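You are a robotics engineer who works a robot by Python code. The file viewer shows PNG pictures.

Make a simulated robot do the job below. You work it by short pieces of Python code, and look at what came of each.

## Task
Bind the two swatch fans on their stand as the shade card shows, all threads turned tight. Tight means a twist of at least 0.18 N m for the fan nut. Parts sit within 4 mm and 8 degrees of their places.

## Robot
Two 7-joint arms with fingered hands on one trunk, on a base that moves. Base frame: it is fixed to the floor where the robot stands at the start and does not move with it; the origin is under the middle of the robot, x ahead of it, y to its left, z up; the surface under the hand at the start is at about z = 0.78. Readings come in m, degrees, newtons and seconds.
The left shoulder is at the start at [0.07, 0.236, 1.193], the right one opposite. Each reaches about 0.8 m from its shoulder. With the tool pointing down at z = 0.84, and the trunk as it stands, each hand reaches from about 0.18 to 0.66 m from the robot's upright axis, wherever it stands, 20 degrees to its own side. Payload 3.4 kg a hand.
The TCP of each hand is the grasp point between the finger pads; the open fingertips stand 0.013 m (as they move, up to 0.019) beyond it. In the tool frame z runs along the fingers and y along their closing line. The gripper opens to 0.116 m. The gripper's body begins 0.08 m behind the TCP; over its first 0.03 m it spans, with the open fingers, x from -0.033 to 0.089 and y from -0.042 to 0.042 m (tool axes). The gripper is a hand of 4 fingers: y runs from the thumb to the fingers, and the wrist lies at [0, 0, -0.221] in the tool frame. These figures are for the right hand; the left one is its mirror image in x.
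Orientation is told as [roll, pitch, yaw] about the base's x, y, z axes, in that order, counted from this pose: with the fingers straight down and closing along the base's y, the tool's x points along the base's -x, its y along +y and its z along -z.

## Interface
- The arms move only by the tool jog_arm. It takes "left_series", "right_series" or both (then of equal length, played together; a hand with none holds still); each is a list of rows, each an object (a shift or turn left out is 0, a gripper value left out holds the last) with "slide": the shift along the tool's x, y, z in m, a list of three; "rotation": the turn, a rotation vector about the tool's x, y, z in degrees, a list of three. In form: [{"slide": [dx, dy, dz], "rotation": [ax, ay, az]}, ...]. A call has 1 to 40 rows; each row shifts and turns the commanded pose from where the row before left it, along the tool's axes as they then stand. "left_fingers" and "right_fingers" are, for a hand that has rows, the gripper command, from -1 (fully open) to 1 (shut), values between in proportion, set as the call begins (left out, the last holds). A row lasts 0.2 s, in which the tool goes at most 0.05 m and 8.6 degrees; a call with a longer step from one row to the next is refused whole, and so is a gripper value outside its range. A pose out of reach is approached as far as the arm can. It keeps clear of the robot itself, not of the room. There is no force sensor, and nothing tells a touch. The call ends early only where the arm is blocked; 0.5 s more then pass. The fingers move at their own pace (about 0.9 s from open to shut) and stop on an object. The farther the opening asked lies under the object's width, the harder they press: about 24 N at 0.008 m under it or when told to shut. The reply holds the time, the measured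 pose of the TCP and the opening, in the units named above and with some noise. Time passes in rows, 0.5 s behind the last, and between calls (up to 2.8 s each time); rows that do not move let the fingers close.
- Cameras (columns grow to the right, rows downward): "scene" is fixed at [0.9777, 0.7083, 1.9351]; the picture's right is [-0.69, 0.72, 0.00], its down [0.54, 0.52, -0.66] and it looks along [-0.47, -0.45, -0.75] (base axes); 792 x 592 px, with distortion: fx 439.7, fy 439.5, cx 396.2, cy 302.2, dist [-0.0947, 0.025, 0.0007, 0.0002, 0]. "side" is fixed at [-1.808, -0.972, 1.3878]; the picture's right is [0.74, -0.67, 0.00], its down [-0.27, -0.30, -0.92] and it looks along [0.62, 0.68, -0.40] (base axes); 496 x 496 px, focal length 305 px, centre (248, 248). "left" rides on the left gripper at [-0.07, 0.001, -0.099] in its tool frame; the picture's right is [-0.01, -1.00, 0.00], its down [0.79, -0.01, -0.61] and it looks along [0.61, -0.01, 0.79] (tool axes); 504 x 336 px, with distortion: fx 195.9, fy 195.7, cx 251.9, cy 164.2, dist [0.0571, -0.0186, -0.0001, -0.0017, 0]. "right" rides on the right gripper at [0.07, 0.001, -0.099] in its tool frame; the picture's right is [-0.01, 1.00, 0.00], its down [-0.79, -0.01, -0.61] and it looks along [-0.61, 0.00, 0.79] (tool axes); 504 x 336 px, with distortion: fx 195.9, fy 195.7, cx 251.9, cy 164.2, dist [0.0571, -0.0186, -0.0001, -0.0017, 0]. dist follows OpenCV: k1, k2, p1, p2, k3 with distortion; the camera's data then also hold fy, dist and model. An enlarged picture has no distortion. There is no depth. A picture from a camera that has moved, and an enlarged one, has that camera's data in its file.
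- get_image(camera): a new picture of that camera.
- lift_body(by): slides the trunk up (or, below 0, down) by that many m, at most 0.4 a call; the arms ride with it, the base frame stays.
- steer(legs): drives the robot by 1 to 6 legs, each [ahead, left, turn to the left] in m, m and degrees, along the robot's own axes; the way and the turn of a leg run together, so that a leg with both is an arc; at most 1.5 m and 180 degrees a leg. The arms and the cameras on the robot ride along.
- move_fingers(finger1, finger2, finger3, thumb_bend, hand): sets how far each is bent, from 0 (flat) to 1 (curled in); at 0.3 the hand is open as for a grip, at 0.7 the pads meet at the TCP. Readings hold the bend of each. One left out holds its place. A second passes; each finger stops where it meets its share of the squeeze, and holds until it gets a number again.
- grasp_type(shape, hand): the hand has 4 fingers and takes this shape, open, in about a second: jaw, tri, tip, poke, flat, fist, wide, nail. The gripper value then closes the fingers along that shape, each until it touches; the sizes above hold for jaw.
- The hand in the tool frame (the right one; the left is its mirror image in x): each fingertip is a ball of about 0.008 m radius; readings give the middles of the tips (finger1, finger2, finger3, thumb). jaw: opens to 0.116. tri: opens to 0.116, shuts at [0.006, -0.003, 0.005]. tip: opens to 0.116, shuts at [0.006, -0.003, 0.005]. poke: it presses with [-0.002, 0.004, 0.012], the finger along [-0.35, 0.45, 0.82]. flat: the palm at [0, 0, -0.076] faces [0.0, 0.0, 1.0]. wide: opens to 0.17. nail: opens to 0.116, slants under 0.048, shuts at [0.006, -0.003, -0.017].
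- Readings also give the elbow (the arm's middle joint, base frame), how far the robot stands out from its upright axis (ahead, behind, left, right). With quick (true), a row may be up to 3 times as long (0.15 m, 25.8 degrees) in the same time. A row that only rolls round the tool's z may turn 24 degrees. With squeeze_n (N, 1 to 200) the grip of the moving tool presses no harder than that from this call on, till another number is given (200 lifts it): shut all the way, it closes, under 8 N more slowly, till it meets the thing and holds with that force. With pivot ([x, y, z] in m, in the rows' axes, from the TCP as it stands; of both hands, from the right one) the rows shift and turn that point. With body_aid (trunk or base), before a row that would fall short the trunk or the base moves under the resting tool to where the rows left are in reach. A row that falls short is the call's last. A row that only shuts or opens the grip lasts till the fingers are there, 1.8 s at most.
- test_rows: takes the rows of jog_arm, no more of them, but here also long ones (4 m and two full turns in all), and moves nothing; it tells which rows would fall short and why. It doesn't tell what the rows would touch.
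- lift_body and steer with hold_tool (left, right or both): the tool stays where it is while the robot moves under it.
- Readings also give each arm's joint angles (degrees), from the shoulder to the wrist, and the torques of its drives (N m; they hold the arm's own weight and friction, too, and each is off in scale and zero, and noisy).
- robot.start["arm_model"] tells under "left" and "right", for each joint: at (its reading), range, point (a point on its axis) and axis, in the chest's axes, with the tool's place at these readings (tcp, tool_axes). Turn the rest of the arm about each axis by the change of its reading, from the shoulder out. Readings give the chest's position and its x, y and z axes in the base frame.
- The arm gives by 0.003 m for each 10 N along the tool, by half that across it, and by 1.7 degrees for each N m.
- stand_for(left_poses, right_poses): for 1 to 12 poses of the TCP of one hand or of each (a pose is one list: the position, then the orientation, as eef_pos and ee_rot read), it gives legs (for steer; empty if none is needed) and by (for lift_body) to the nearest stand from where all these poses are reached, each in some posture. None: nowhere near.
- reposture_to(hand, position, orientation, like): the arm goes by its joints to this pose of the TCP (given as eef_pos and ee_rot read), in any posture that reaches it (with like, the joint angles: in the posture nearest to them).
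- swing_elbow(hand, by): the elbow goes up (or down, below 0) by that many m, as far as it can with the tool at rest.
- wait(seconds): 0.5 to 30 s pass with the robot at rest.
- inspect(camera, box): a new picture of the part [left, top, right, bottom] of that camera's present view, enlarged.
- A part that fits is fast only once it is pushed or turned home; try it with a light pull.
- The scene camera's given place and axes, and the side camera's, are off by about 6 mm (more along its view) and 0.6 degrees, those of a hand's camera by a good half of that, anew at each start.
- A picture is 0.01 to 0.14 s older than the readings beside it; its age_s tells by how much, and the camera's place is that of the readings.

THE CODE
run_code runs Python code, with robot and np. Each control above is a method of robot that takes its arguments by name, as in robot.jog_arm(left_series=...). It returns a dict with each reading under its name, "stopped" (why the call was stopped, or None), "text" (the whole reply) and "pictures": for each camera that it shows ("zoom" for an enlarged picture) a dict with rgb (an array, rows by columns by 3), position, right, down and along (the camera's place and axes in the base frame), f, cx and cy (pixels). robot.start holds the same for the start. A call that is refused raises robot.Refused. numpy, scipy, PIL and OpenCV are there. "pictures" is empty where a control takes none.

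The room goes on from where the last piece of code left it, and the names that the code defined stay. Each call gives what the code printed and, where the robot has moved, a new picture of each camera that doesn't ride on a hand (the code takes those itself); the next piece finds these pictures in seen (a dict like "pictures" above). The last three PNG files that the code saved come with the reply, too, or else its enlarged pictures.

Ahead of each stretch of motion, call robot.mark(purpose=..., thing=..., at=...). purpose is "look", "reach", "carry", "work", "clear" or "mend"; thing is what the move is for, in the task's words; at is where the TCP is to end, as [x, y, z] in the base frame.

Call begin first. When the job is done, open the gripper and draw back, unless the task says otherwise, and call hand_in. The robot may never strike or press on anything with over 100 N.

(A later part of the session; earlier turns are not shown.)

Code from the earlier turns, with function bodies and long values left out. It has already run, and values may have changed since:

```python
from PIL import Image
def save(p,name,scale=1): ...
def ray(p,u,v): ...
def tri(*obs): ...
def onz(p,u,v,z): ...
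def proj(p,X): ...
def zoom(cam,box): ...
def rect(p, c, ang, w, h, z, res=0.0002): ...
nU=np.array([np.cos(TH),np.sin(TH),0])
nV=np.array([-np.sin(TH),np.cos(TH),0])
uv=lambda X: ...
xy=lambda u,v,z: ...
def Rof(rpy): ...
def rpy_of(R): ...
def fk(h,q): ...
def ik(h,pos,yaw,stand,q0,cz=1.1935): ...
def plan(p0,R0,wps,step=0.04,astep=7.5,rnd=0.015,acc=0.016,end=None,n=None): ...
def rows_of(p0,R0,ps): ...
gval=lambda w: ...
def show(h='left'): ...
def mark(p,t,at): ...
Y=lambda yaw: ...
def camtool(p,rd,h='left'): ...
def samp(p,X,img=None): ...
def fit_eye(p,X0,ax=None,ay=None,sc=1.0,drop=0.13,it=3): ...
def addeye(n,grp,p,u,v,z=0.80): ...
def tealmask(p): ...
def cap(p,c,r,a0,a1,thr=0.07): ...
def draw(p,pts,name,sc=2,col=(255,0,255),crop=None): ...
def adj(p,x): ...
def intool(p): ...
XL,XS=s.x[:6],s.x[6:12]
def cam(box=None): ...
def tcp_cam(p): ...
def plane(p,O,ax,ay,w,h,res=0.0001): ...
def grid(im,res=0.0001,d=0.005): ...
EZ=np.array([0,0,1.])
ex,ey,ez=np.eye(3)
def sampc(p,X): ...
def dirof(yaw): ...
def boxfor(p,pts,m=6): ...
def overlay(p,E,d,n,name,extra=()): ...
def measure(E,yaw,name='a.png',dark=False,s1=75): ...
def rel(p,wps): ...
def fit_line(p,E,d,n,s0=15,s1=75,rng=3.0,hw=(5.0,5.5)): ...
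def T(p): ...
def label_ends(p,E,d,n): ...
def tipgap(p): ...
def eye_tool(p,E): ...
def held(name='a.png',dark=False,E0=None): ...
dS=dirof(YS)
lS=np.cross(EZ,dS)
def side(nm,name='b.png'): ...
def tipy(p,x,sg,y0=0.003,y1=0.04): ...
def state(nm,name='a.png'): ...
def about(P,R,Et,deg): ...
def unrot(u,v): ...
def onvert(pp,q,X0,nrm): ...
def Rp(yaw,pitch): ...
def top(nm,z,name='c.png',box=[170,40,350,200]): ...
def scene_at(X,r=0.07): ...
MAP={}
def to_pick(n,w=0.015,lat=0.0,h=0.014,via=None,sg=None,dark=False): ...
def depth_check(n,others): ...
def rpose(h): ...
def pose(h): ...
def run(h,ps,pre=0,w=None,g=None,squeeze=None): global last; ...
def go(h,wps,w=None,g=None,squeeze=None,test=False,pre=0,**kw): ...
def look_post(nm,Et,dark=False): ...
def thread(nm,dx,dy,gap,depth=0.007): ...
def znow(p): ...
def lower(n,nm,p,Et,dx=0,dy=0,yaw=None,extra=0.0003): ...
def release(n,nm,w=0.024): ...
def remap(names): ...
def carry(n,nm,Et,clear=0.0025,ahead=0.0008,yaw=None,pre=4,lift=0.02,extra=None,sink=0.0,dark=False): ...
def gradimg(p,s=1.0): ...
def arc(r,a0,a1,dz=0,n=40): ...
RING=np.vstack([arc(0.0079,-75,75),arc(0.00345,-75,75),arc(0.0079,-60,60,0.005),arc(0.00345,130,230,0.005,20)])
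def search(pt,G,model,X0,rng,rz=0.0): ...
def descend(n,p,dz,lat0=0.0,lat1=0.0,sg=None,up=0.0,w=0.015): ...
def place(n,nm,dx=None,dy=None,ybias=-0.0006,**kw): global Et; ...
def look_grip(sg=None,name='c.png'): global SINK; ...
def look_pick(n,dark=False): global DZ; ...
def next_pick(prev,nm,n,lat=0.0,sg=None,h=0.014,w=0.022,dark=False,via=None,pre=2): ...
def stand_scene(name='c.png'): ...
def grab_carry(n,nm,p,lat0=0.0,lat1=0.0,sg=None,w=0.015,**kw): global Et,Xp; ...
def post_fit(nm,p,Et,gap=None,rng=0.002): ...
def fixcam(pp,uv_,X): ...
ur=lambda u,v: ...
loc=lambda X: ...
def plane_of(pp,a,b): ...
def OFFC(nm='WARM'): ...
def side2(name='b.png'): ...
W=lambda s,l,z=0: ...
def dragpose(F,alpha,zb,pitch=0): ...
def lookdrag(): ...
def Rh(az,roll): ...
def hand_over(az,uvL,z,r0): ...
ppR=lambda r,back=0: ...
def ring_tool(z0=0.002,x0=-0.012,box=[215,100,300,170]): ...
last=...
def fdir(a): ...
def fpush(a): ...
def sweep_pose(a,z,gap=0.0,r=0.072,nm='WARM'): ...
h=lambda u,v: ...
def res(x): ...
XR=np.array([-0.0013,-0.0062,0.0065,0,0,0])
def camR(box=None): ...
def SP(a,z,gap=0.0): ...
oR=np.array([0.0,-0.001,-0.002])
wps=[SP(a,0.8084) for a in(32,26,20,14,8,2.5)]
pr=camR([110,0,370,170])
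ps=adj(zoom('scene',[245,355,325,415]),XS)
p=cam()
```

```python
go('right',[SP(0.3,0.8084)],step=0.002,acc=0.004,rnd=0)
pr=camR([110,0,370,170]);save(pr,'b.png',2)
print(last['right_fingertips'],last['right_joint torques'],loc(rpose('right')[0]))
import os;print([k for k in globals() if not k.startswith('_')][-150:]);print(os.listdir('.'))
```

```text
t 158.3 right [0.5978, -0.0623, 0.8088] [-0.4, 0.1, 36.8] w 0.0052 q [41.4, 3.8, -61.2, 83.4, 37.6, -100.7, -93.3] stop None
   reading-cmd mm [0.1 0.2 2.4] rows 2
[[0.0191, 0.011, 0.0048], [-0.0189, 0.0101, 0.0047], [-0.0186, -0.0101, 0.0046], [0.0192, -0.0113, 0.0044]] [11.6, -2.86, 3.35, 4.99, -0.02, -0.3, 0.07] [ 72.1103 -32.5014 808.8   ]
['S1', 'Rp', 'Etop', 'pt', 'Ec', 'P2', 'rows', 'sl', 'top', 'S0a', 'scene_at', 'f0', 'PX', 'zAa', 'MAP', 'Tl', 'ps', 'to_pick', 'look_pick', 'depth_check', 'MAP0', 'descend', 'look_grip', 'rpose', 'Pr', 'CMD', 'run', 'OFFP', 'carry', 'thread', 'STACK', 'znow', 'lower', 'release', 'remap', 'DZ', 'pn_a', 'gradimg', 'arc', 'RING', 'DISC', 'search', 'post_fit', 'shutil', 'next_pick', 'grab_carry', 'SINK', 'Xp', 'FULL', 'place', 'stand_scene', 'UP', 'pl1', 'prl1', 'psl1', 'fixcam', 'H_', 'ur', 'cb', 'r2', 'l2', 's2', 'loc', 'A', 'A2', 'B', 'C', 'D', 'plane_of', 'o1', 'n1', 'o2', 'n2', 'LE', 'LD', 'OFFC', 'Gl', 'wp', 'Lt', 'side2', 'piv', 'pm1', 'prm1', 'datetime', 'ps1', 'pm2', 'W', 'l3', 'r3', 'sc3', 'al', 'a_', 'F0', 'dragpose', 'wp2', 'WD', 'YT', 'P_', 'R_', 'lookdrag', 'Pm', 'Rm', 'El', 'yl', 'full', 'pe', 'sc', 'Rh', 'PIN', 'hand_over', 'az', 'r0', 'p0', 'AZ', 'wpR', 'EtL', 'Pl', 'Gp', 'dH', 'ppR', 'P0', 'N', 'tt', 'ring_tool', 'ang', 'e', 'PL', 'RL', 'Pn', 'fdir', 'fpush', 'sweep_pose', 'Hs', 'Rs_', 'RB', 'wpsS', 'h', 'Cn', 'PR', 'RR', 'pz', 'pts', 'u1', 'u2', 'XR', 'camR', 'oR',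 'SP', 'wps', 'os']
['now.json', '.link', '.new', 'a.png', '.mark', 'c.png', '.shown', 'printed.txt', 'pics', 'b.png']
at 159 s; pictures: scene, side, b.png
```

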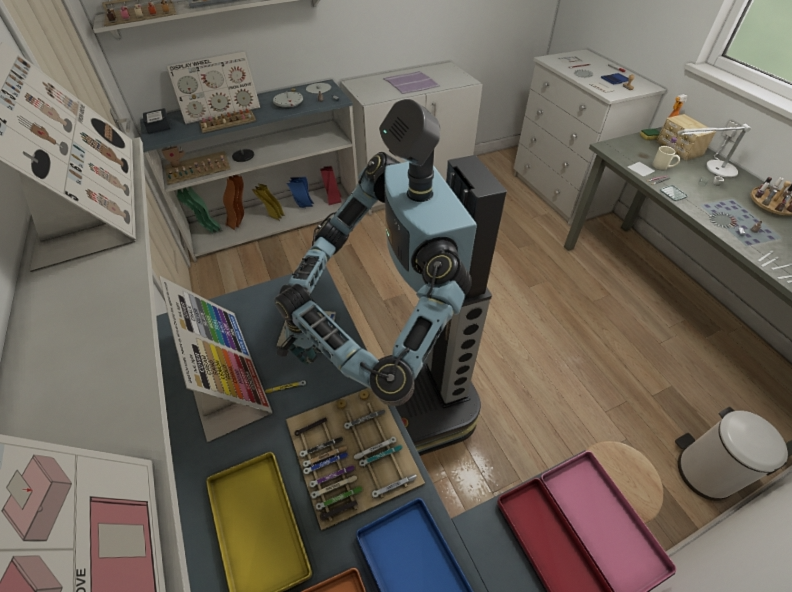

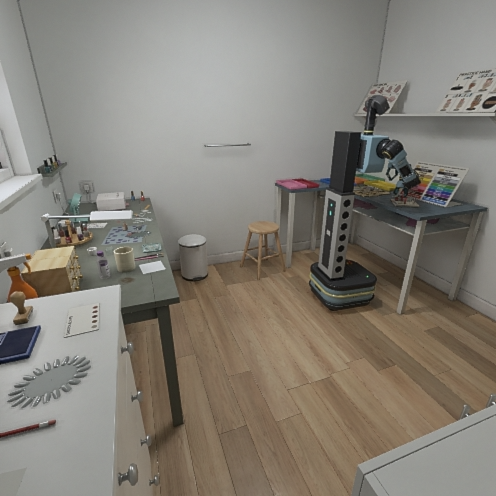

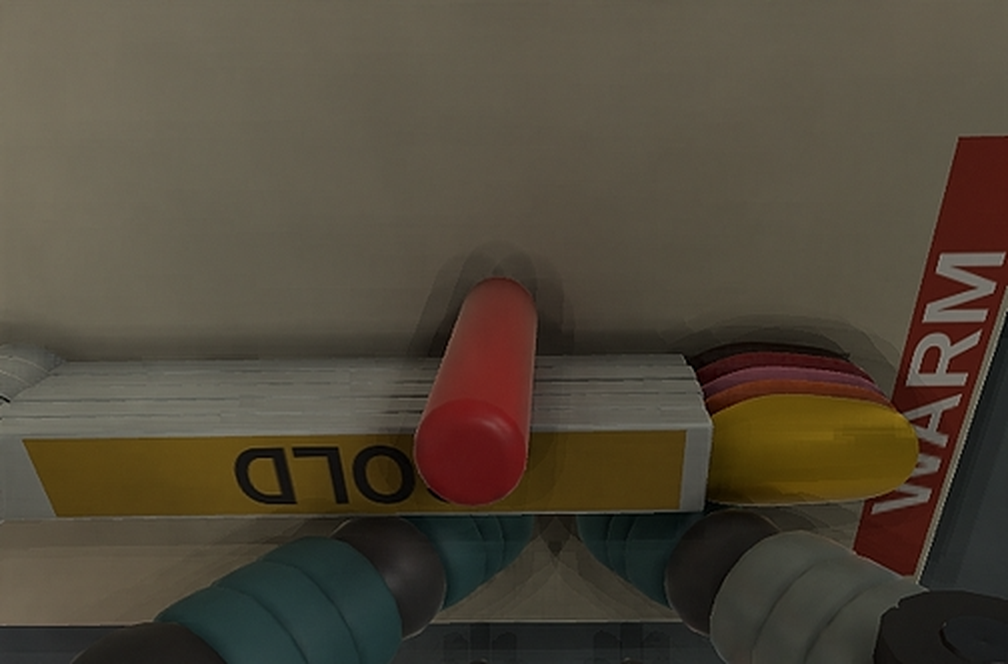

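```python
P,R=pose('right');WATCH=xy(0.42,-0.22,0.93)
a=P-0.005*lS+[0,0,0.002];b=a.copy();b[2]=0.885
mark('clear','warm swatch fan',WATCH)
ps=plan(P,R,[(a,None)],step=0.005,acc=0.01,rnd=0)+plan(a,R,[(b,None),(b+(WATCH-b)*0.3+[0,0,0.015],None),(WATCH,Y(47))],step=0.046,rnd=0.008)
run('right',ps)
side2('b.png');stand_scene('c.png')
p=cam();
psc=adj(zoom('scene',[245,355,325,415]),XS)
E=onz(psc,*h(1146,533),0.785);Tq=onz(psc,*h(566,666),0.785);d=(Tq-E);print(E,np.linalg.norm(d),uv(E),uv(Tq));yl=np.degrees(np.arctan2(-d[1],-d[0]));print(yl)
pe=cam(boxfor(p,[E+[0.015,0.015,0],E-[0.015,0.015,0],E+[0.015,-0.015,0],E-[0.015,-0.015,0]]))
E2,ri,ro,e=fit_eye(pe,onz(p,*h(570,138),0.785));print(E2,ri,ro,e)
```

```text
t 163.8 right [0.3071, -0.3618, 0.9335] [-0.2, -0.1, 46.9] w 0.0054 q [48.3, 105.1, -60.7, 134.9, 88.9, -74.6, -131.9] stop None
   reading-cmd mm [ 0.1 -0.5  3.5] rows 15
[0.6874 0.0266 0.785 ] 0.08950485434701023 [0.6274 0.2821 0.785 ] [0.7157 0.2678 0.785 ]
148.79073415513824
[0.6869 0.027  0.785 ] 3.539045049841246 7.835300815101036 0.01599859550724636
at 167 s; pictures: scene, side, b.png, c.png
```

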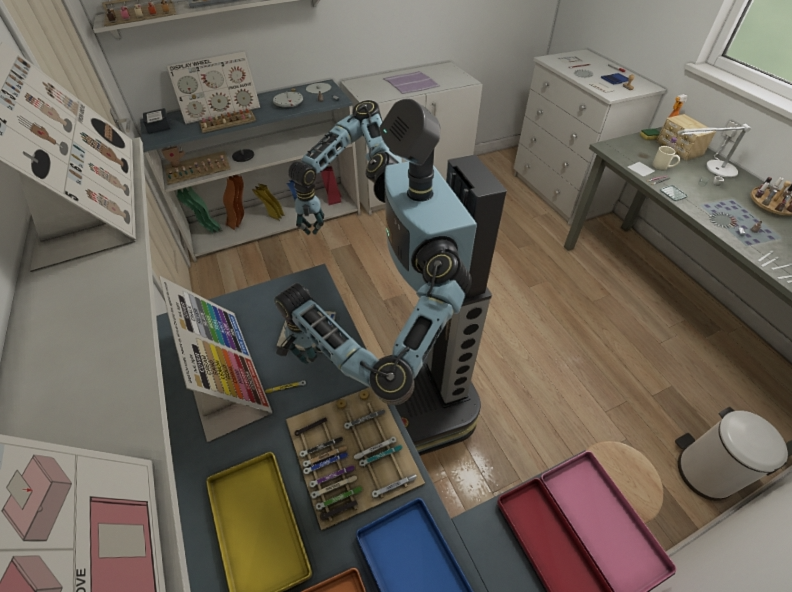

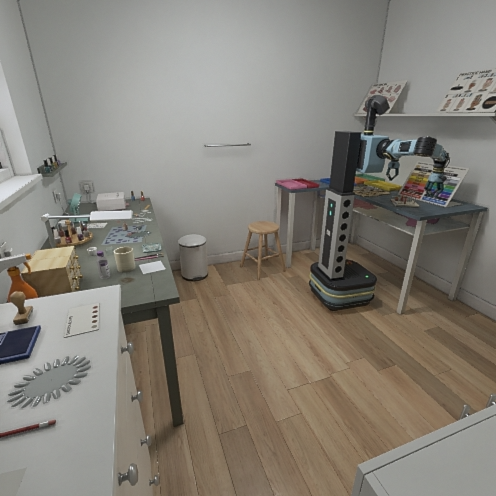

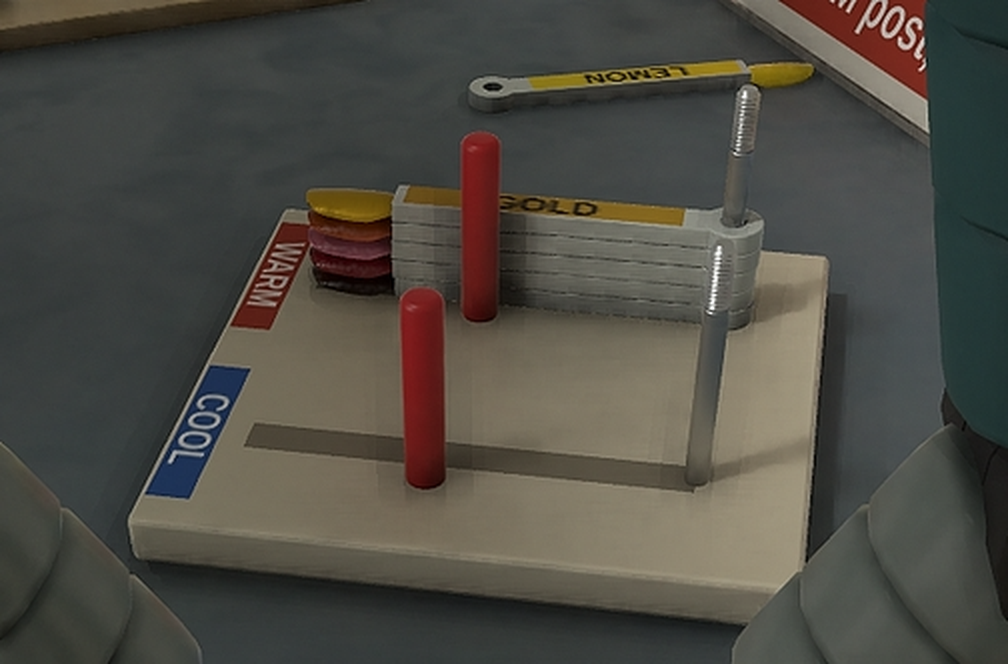

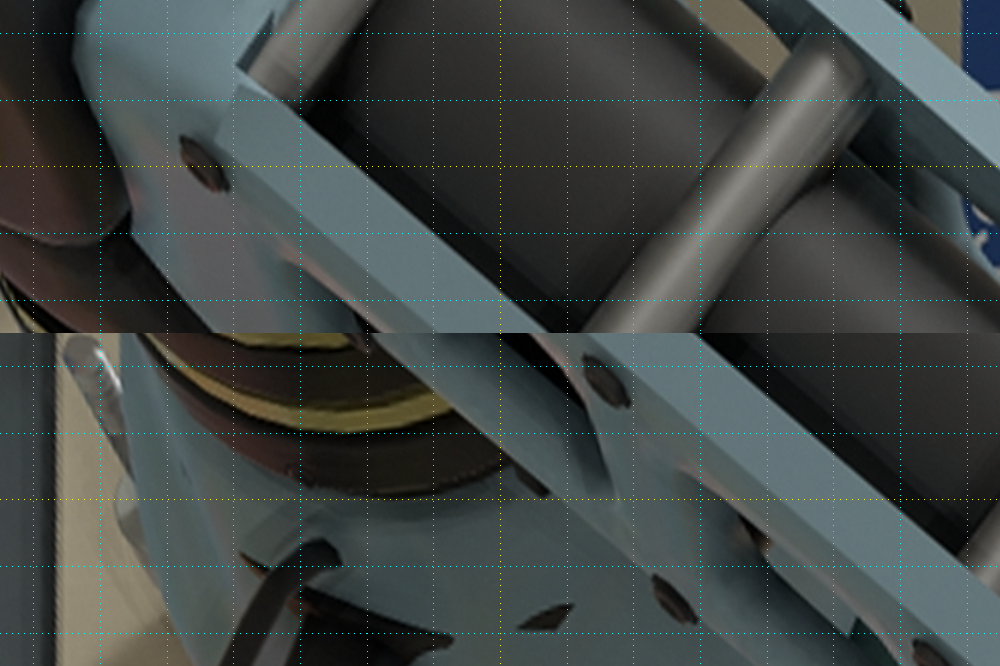

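```python
EL=(E+E2)/2;YL=148.8
Gl=EL+0.022*dirof(YL);Hl=Gl.copy();Hl[2]=0.80
P,R=pose('left')
wpl=[(np.r_[P[:2]*0.5+Hl[:2]*0.5-0.01*nU[:2],0.89],Y(80)),(np.r_[Hl[:2],0.83],Y(YL)),(Hl,None)]
print(go('left',wpl,test=True,astep=8.2))
ps=plan(P,R,wpl,astep=8.2)
for P_,R_ in ps[::2]: print(np.round(uv(P_),3),np.round(uv(P_-0.09*R_[:,0]-0.1*R_[:,2]),3))
print(robot.start['arm_model']['left'].keys() if hasattr(robot.start['arm_model']['left'],'keys') else robot.start['arm_model']['left'])
print(robot.start['arm_model']['left'])
```

```text
every row is in reach
left fingertips at the last pose, as now bent (base frame): [[0.686, 0.019, 0.797], [0.719, 0.0, 0.797], [0.723, 0.008, 0.796], [0.69, 0.027, 0.797]]
[0.592 0.295 0.929] [0.661 0.354 1.029]
[0.596 0.294 0.919] [0.648 0.368 1.019]
[0.601 0.291 0.909] [0.63  0.377 1.009]
[0.606 0.289 0.899] [0.61  0.379 0.999]
[0.611 0.287 0.889] [0.591 0.375 0.989]
[0.619 0.285 0.875] [0.576 0.364 0.975]
[0.628 0.283 0.861] [0.565 0.347 0.961]
[0.637 0.281 0.848] [0.559 0.325 0.948]
[0.646 0.279 0.833] [0.559 0.3   0.933]
[0.649 0.279 0.8  ] [0.56  0.293 0.9  ]
dict_keys(['at', 'range', 'point', 'axis', 'slides', 'tcp', 'tool_axes'])
{'at': [-13.57, 124.29, 28.08, 119.44, -55.7, 83.0, -49.99], 'range': [[-66.0, 170.0], [-23.0, 147.0], [-147.0, 147.0], [2.0, 144.0], [-164.0, 164.0], [-115.0, 115.0], [-172.0, 172.0]], 'point': [[0.0667, 0.1682, 0.0004], [0.0667, 0.2351, 0.0005], [0.0774, 0.3028, 0.0455], [0.1297, 0.4533, 0.1555], [0.2203, 0.4083, 0.1601], [0.3775, 0.2769, 0.1356], [0.3778, 0.277, 0.0806]], 'axis': [[0.0, -1.0, -0.0009], [0.9727, 0.0002, -0.232], [-0.1307, -0.8258, -0.5487], [0.2887, 0.4977, -0.8179], [-0.7618, 0.6369, 0.1187], [0.6418, 0.7669, 0.0042], [-0.0052, -0.0012, 1.0]], 'slides': [False, False, False, False, False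, False, False], 'tcp': [0.3786, 0.2771, -0.0858], 'tool_axes': [[-1.0, -0.0015, -0.0052], [-0.0015, 1.0, 0.0012], [0.0052, 0.0012, -1.0]]}
at 169 s; pictures: scene, side
```

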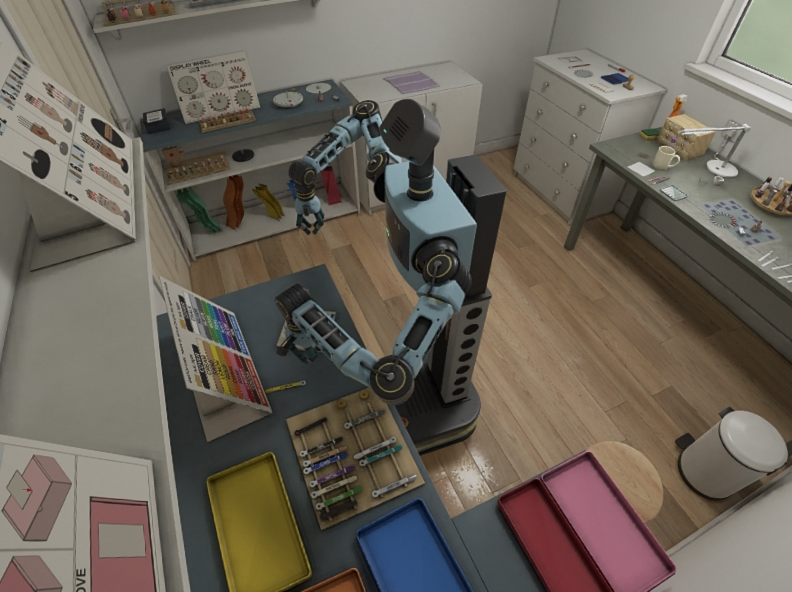

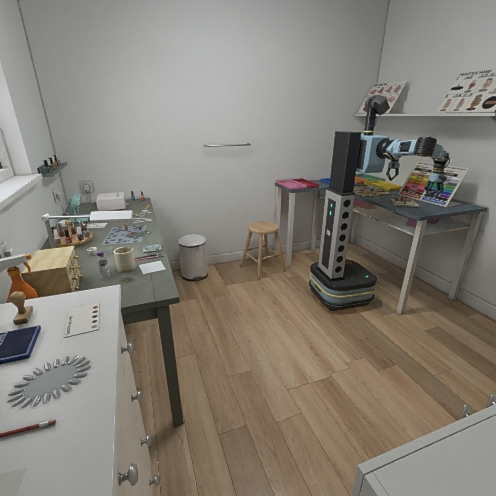

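```python
mark('mend','LEMON swatch stick',Gl)
last=robot.grasp_type(shape='nail',hand='left')
go('left',wpl,w=0.024,astep=8.2)
print(last['left_fingertips'],last['left_bend'])
p=cam();save(p,'a.png',2)
pr=camR([195,255,255,300]);im=Image.fromarray(pr['rgb']).rotate(180);im.resize((im.width*2,im.height*2),Image.LANCZOS).save('b.png')
save(scene_at(np.r_[Gl[:2],0.81],0.07),'c.png',1)
```

```text
t 175.8 left [0.7041, 0.0126, 0.8008] [0.1, -0.1, 148.7] w 0.0243 q [45.6, 29.4, -59.4, 87.0, -127.7, 92.1, 132.7] stop None
   reading-cmd mm [-1.8 -2.8  0.8] rows 19
[[-0.0184, 0.0201, -0.0174], [0.0194, 0.0199, -0.0173], [0.0182, -0.02, -0.0169], [-0.0198, -0.0205, -0.0166]] [0.66, 0.66, 0.66, 0.48]
at 176 s; pictures: scene, side, a.png, b.png, c.png
```

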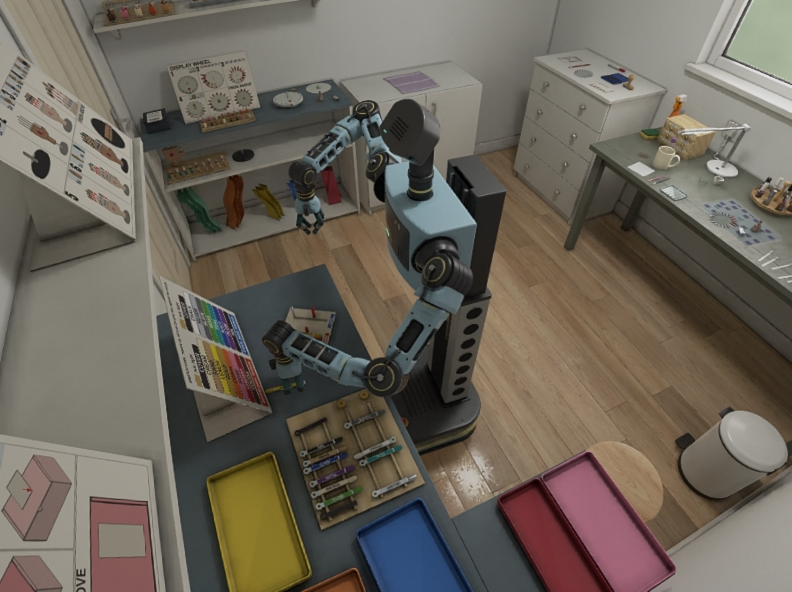

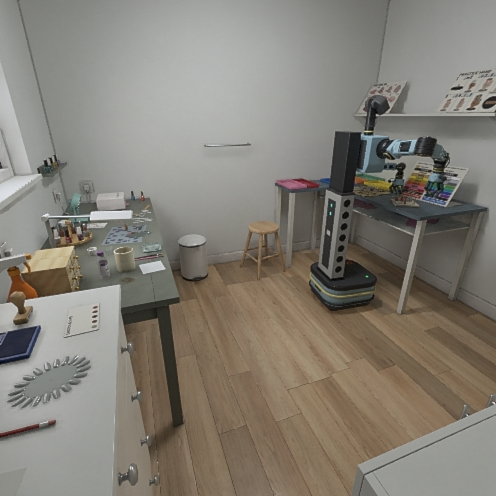

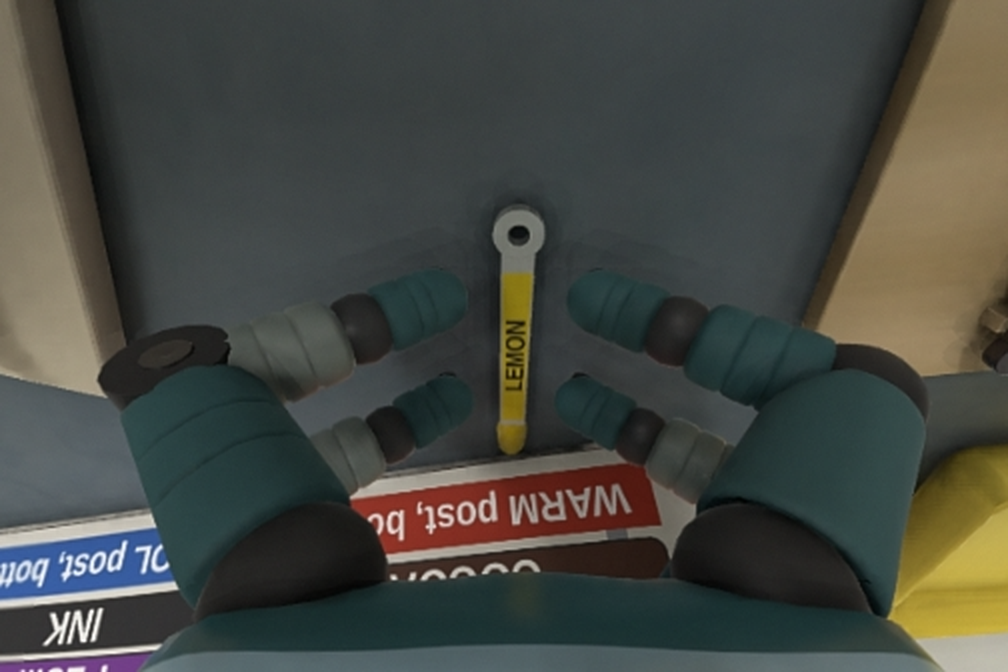

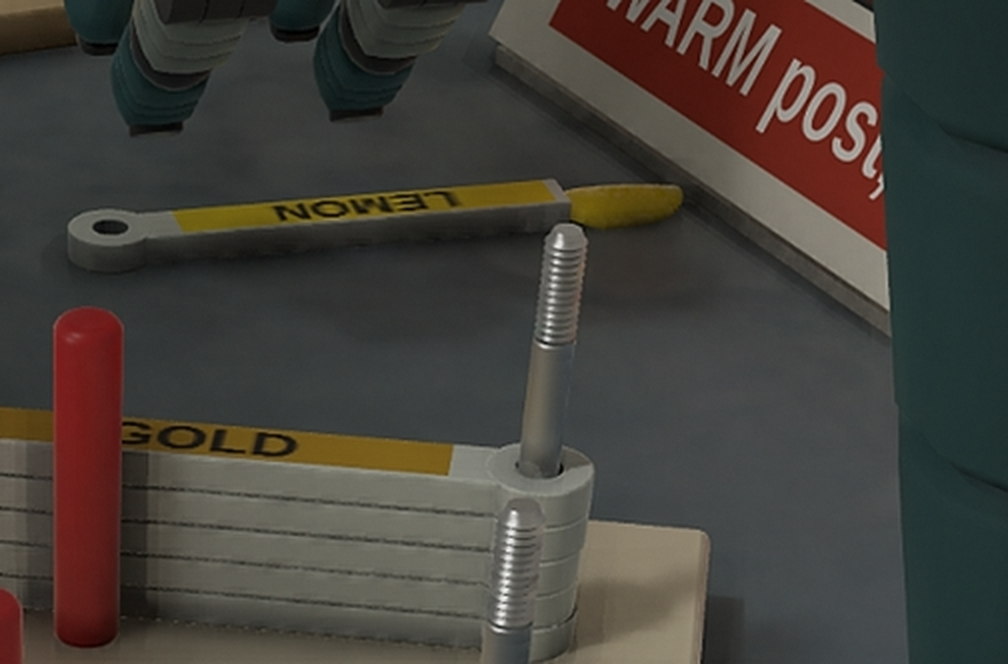

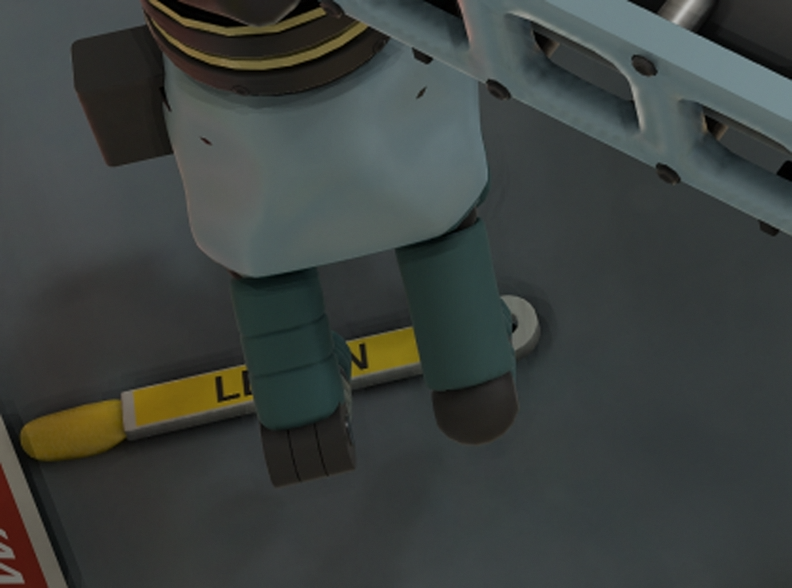

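```python
pz=T(cam([185,170,325,235]));save(pz,'a.png',2)
im=plane(pz,np.array([0.019,0,-0.02]),-ey,-ez,0.09,0.04,0.0001);Image.fromarray(grid(im,0.0001,0.005)).save('b.png')
full=cam();d=dirof(YL);l=np.cross(EZ,d)
pe=cam(boxfor(full,[EL-0.014*d+0.016*l,EL-0.014*d-0.016*l,EL+0.014*d]))
E,ri,ro,e=fit_eye(pe,onz(full,*h(519,235),0.785));print(E,ri,ro,e,(11.42/(ro+ri)-1)*(full['position'][2]-0.785)*1000,eye_tool(pe,E)*1000,tcp_cam(pe)[0],rpose('left')[0])
p=cam(boxfor(full,[E-0.012*d+0.03*l,E-0.012*d-0.03*l,E+0.1*d]))
o,a,sc=fit_line(p,E,d,EZ,s1=80);print(o*1000,YL+np.degrees(a),sc)
```

```text
[0.6866 0.0263 0.785 ] 3.471199232876397 7.827976568859893 0.00505556414037911 1.1933932224537793 [-22.0823  -1.0645  14.4534] [0.705  0.0139 0.7994] [0.7041 0.0126 0.8008]
-0.04140625000001051 148.57618836127705 0.6853362477358783
at 176 s; pictures: a.png, b.png
```

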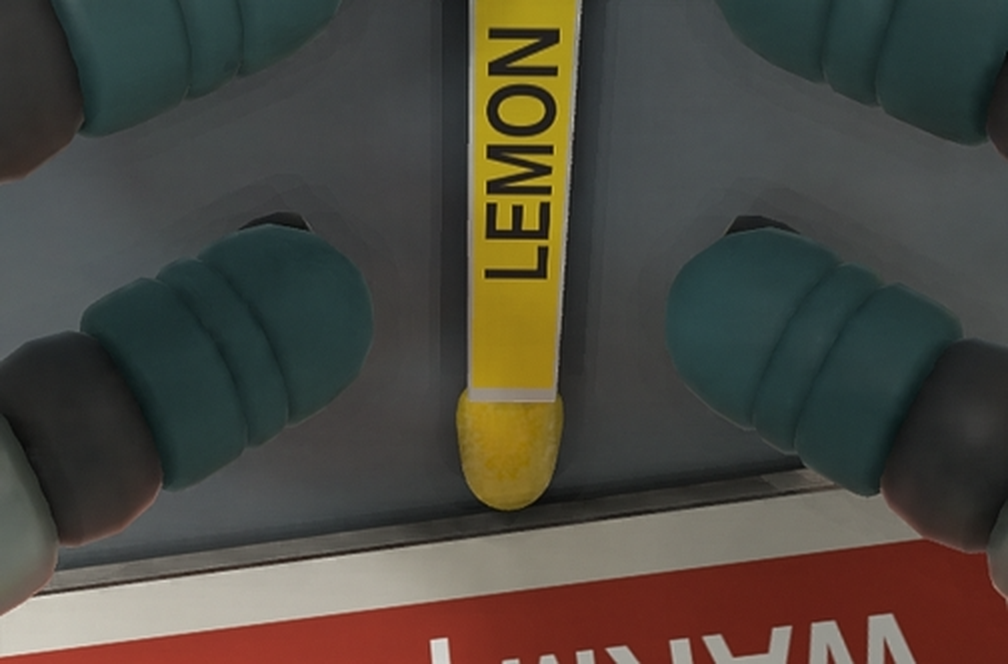

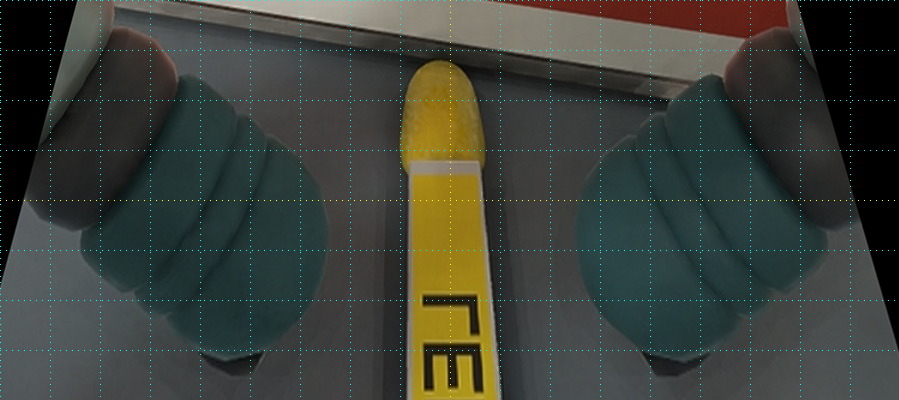

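```python
YL=148.6;R=Y(YL);G=E+0.045*dirof(YL);G[2]=0.7705
a=G.copy();a[2]=0.783
mark('mend','LEMON swatch stick',G)
go('left',rel(p,[(a,R),(G,None)]),step=0.012,acc=0.008,end=0.003,rnd=0.002,w=0.021)
print(last['left_fingertips'],last['left_bend'],last['left_joint torques'])
pz=cam([165,105,345,235]);save(pz,'a.png',2);print(tcp_cam(pz)[0])
pr=camR([195,255,255,300]);im=Image.fromarray(pr['rgb']).rotate(180);im.resize((im.width*2,im.height*2),Image.LANCZOS).save('b.png')
```

```text
t 177.3 left [0.725, 0.004, 0.7716] [0.1, -0.2, 148.6] w 0.0213 q [46.7, 25.2, -60.5, 76.3, -128.9, 87.4, 128.0] stop None
   reading-cmd mm [-1.  -0.3  0.5] rows 6
[[-0.0189, 0.0194, -0.0167], [0.0188, 0.0184, -0.0178], [0.0194, -0.0189, -0.0173], [-0.0191, -0.0172, -0.0181]] [0.68, 0.68, 0.68, 0.48] [11.82, 0.71, 4.09, 3.14, -0.02, 0.02, 0.03]
[0.724  0.0041 0.7709]
at 177 s; pictures: scene, side, a.png, b.png
```

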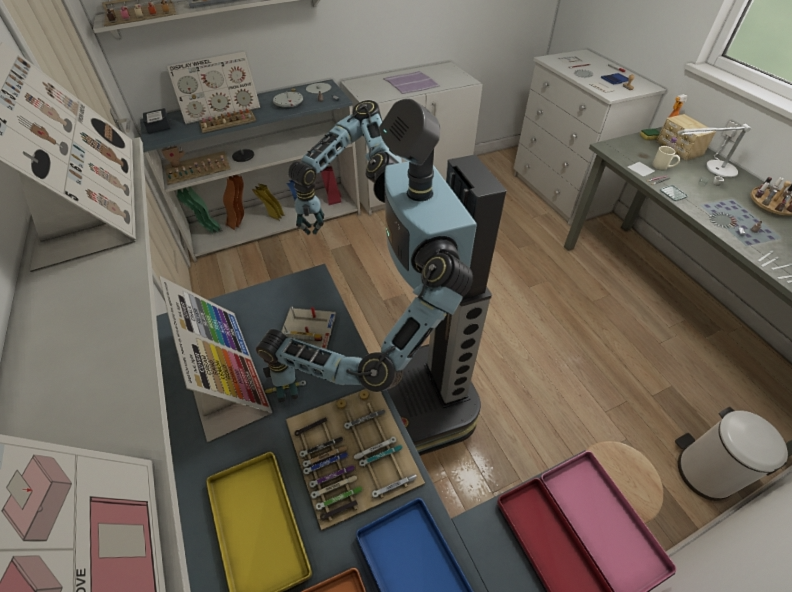

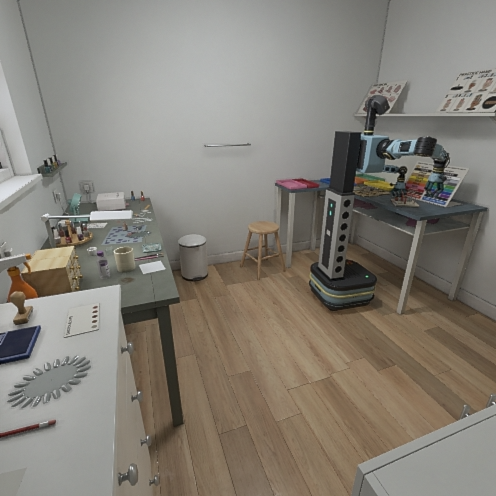

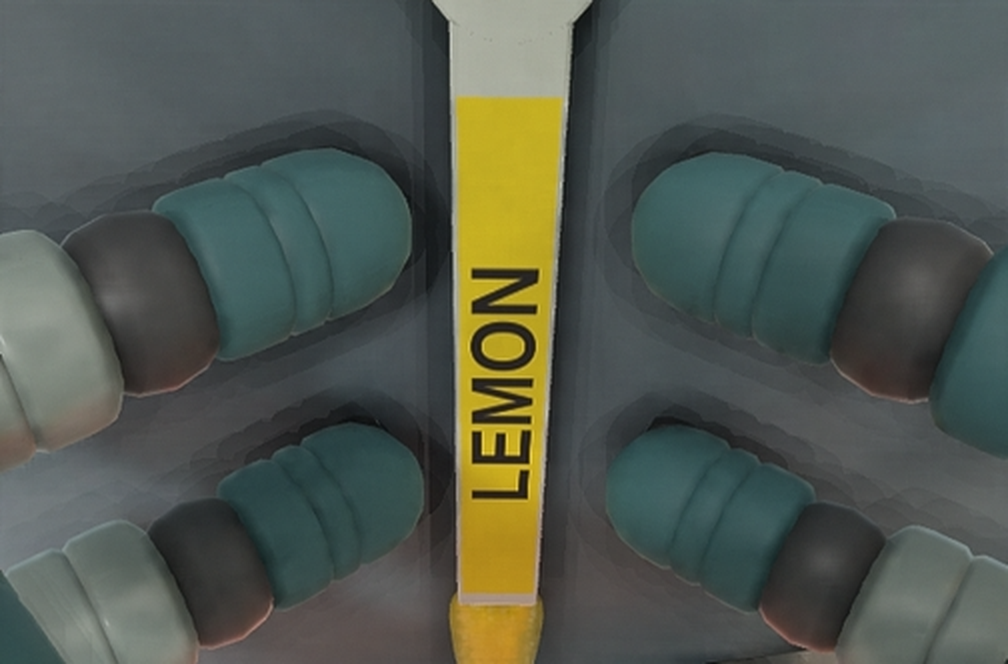

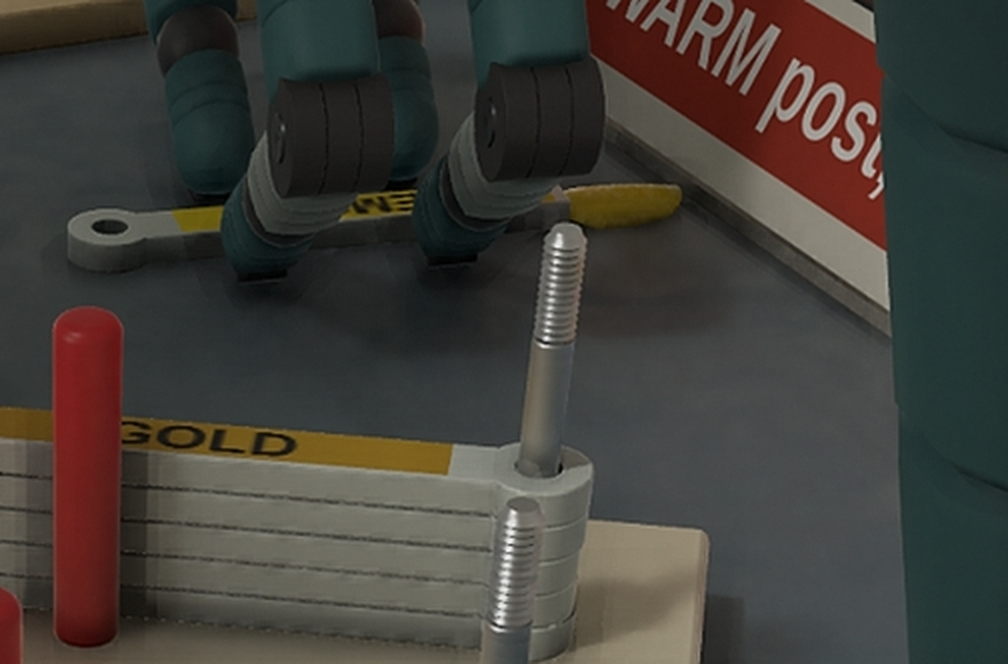

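```python
P,R=pose('left');Pn=P+[0,0,-0.004]+R@np.array([0,-0.0004,0])
run('left',[((P+Pn)/2,R),(Pn,R)])
print(last['left_fingertips'],last['left_joint torques'])
run('left',[],pre=5,g=1.0,squeeze=5)
print(last['left_fingertips'],last['left_bend'],last['left_joint torques'])
pz=cam([165,95,345,235]);save(pz,'a.png',2);print(tcp_cam(pz)[0])
pr=camR([205,270,255,300]);im=Image.fromarray(pr['rgb']).rotate(180);im.resize((im.width*2,im.height*2),Image.LANCZOS).save('b.png')
```

```text
t 177.9 left [0.7247, 0.0041, 0.7711] [0.1, 0.0, 148.7] w 0.0216 q [46.6, 25.1, -60.6, 76.0, -129.0, 87.1, 127.9] stop None
   reading-cmd mm [-1.5 -0.6  4. ] rows 2
[[-0.019, 0.0175, -0.0185], [0.0188, 0.018, -0.0188], [0.0192, -0.0195, -0.0181], [-0.0191, -0.0172, -0.0181]] [8.79, -0.36, 2.24, 1.62, 0.17, -0.11, -0.02]
t 179.4 left [0.7255, 0.0029, 0.7702] [0.1, -0.1, 148.6] w 0.0068 q [46.6, 24.9, -60.6, 75.8, -129.0, 87.0, 127.9] stop None
   reading-cmd mm [-0.7 -1.8  3.1] rows 5
[[-0.0188, 0.0097, -0.019], [0.0189, 0.0106, -0.0193], [0.0198, -0.0113, -0.0189], [-0.0191, -0.0094, -0.0181]] [0.74, 0.74, 0.74, 0.49] [9.58, 0.46, 2.81, 1.77, 0.0, 0.13, 0.01]
[0.7236 0.0031 0.77  ]
at 179 s; pictures: scene, side, a.png, b.png
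```

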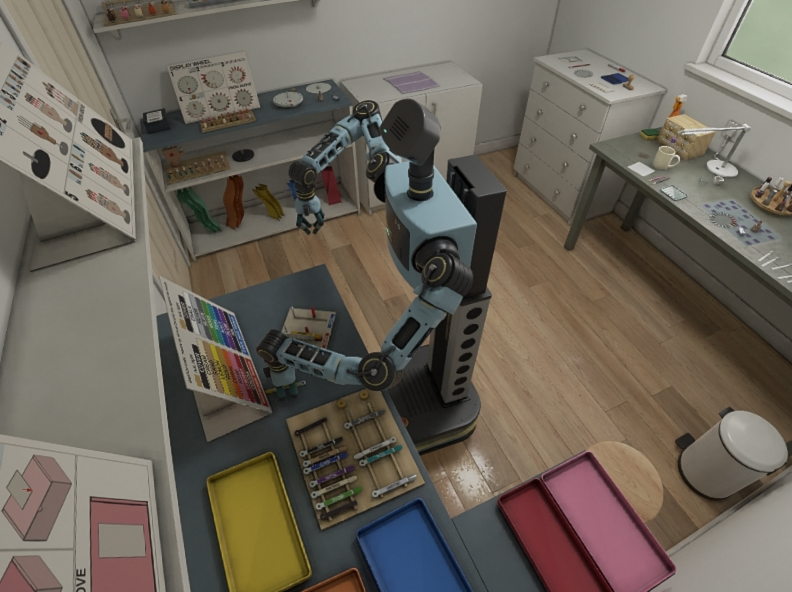

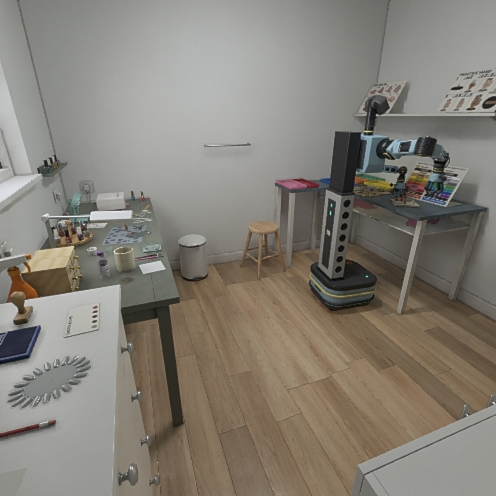

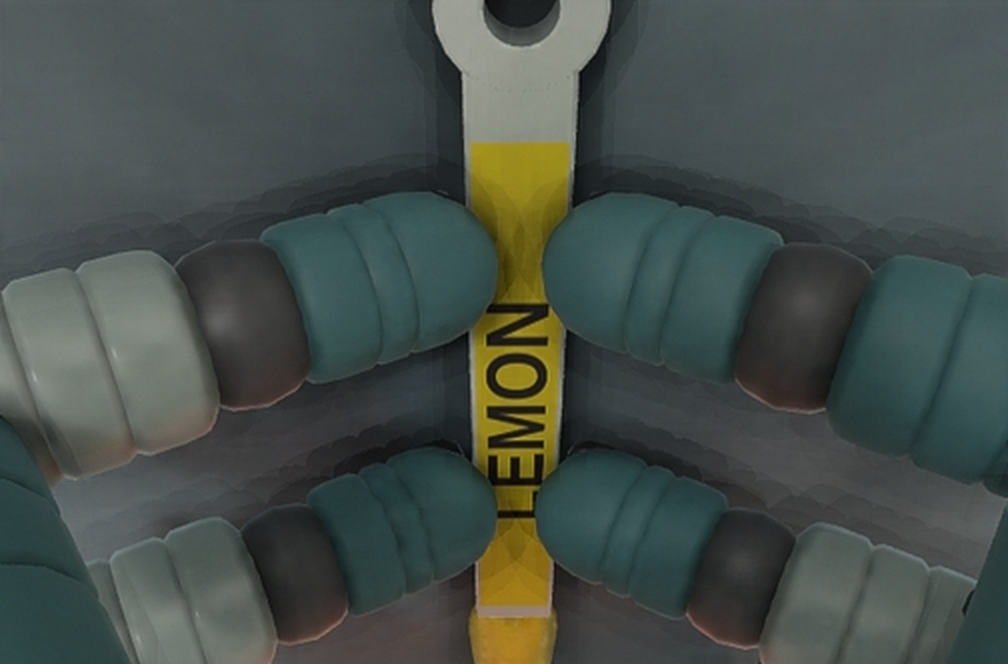

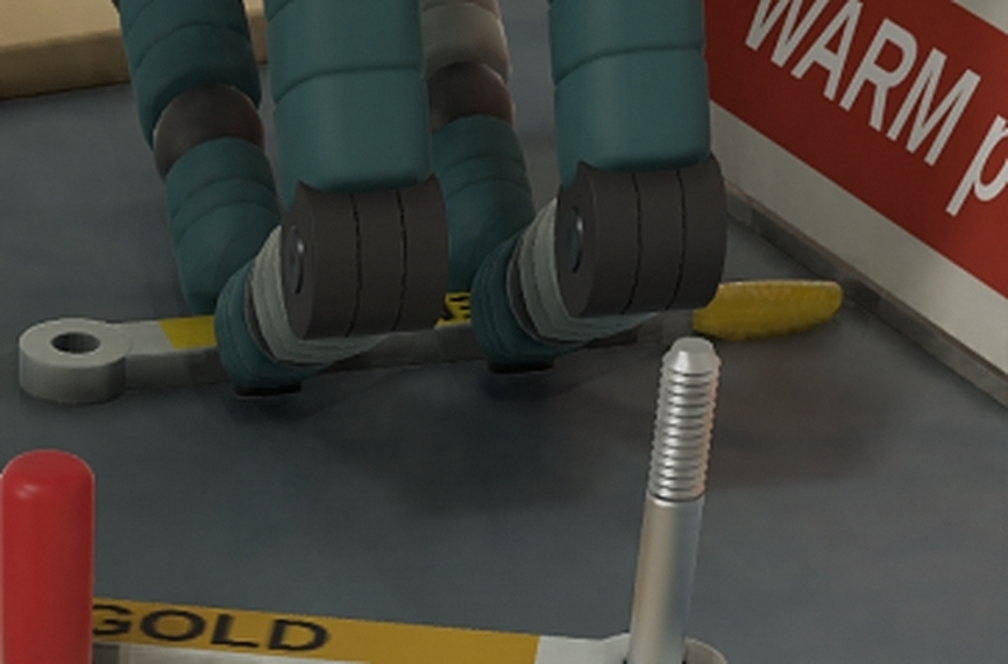

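```python
P,R=pose('left')
run('left',[(P+[0,0,0.005],R),(P+[0,0,0.011],R)])
print(last['left_fingertips'],last['left_bend'])
pz=cam([165,85,345,235]);save(pz,'a.png',2);print(tcp_cam(pz)[0])
pr=camR([205,270,255,300]);im=Image.fromarray(pr['rgb']).rotate(180);im.resize((im.width*2,im.height*2),Image.LANCZOS).save('b.png')
```

```text
t 180.2 left [0.7258, 0.0036, 0.779] [0.1, -0.1, 148.7] w 0.005 q [47.1, 25.5, -60.3, 77.1, -128.6, 88.1, 128.3] stop None
   reading-cmd mm [-0.4 -1.1  0.9] rows 2
[[-0.0183, 0.0086, -0.0184], [0.0192, 0.0089, -0.0191], [0.0188, -0.0097, -0.0189], [-0.0188, -0.0085, -0.0194]] [0.75, 0.75, 0.75, 0.5]
[0.724  0.0039 0.7779]
at 180 s; pictures: scene, side, a.png, b.png
```

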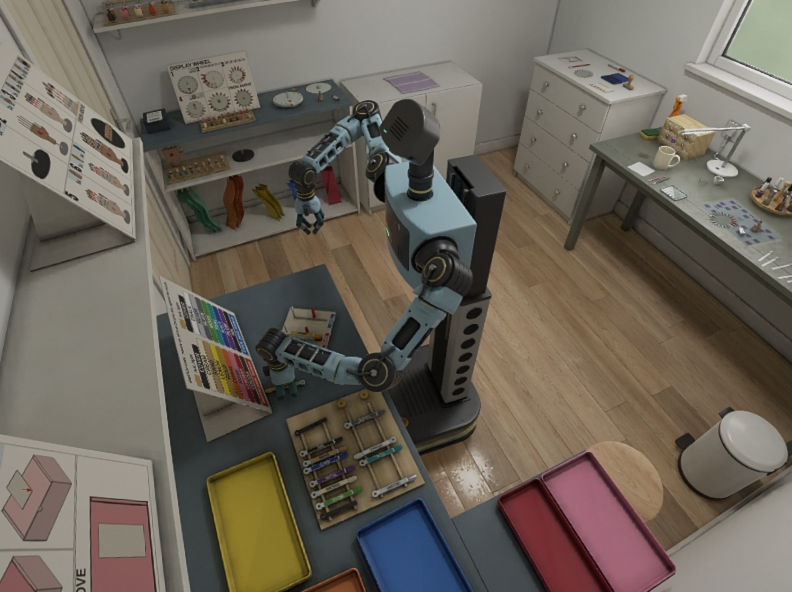

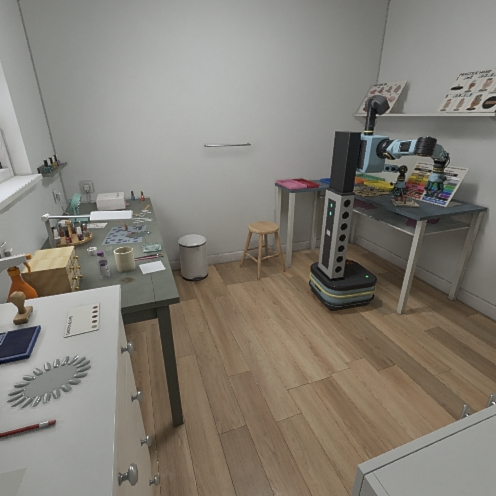

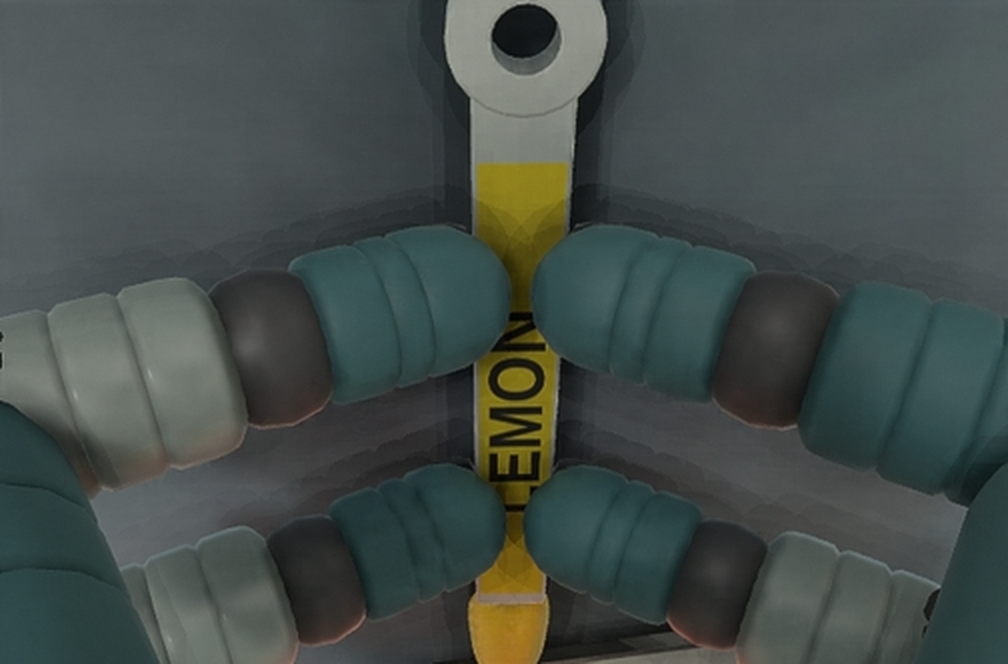

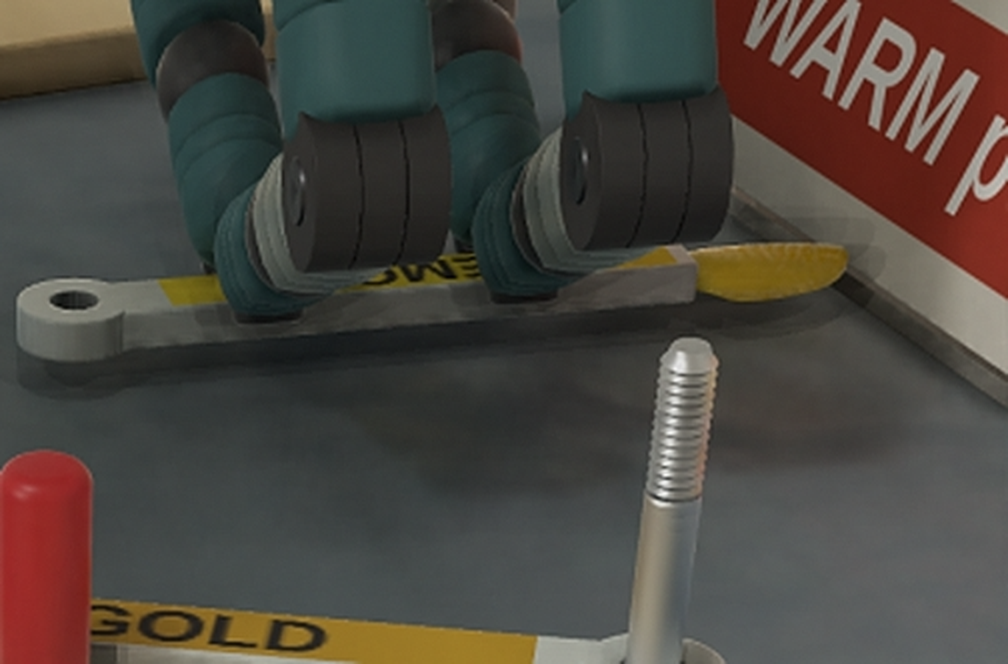

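```python
pr=camR([205,270,255,300]);im=Image.fromarray(pr['rgb']).rotate(180);im.resize((im.width*2,im.height*2),Image.LANCZOS).save('b.png')
ps=scene_at(xy(0.57,0.55,0.795),0.2)
Image.fromarray(grid(plane(ps,xy(0.57,0.55,0.796),-nV,nU,0.40,0.36,0.0004),0.0004,0.02)).save('c.png')
pe=T(cam([220,70,300,125]));G=gradimg(pe)
EtN,s=search(pe,G,RING,np.array([-0.045,-0.001,-0.012]),0.004,rz=0.004);print(EtN*1000,s)
E2,ri,ro,e=fit_eye(pe,EtN);print(E2*1000,ri,ro,e,'dz by size',(11.42/(ro+ri)-1)*(E2[2]+0.099)*1000)
print({k:(np.round(uv(v[0]),3),round(v[1],1)) for k,v in MAP.items()})
```

```text
[-44.5775   0.1536 -11.5   ] 0.68215354117015
[-44.693    0.1546 -11.5   ] 3.4767714531798606 7.8247719749048095 0.05267419741173862 dz by size 0.9171269489469974
{'SILVER': (array([0.555, 0.675, 0.799]), np.float64(-22.1)), 'LEMON': (array([0.558, 0.648, 0.799]), np.float64(-22.1)), 'TEAL': (array([0.555, 0.588, 0.799]), np.float64(-22.1)), 'CHALK': (array([0.455, 0.562, 0.799]), np.float64(159.5)), 'CHERRY': (array([0.557, 0.531, 0.799]), np.float64(-22.1)), 'CORAL': (array([0.556, 0.5  , 0.799]), np.float64(-23.0)), 'SLATE': (array([0.554, 0.473, 0.799]), np.float64(-21.9)), 'ROSE': (array([0.56 , 0.444, 0.799]), np.float64(-22.8)), 'COVER1': (array([0.692, 0.675, 0.799]), np.float64(-22.0)), 'MOSS': (array([0.694, 0.648, 0.799]), np.float64(-22.1)), 'CREAM': (array([0.696, 0.616, 0.799]), np.float64(-22.1)), 'PLUM': (array([0.692, 0.588, 0.799]), np.float64(-22.1)), 'NAVY': (array([0.696, 0.549, 0.799]), np.float64(-21.5)), 'SAND': (array([0.692, 0.53 , 0.799]), np.float64(-22.1)), 'INK': (array([0.692, 0.501, 0.799]), np.float64(-22.1)), 'GOLD': (array([0.693, 0.476, 0.799]), np.float64(-14.8)), 'COVER2': (array([0.688, 0.437, 0.799]), np.float64(-17.5))}
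at 180 s; pictures: b.png, c.png
```

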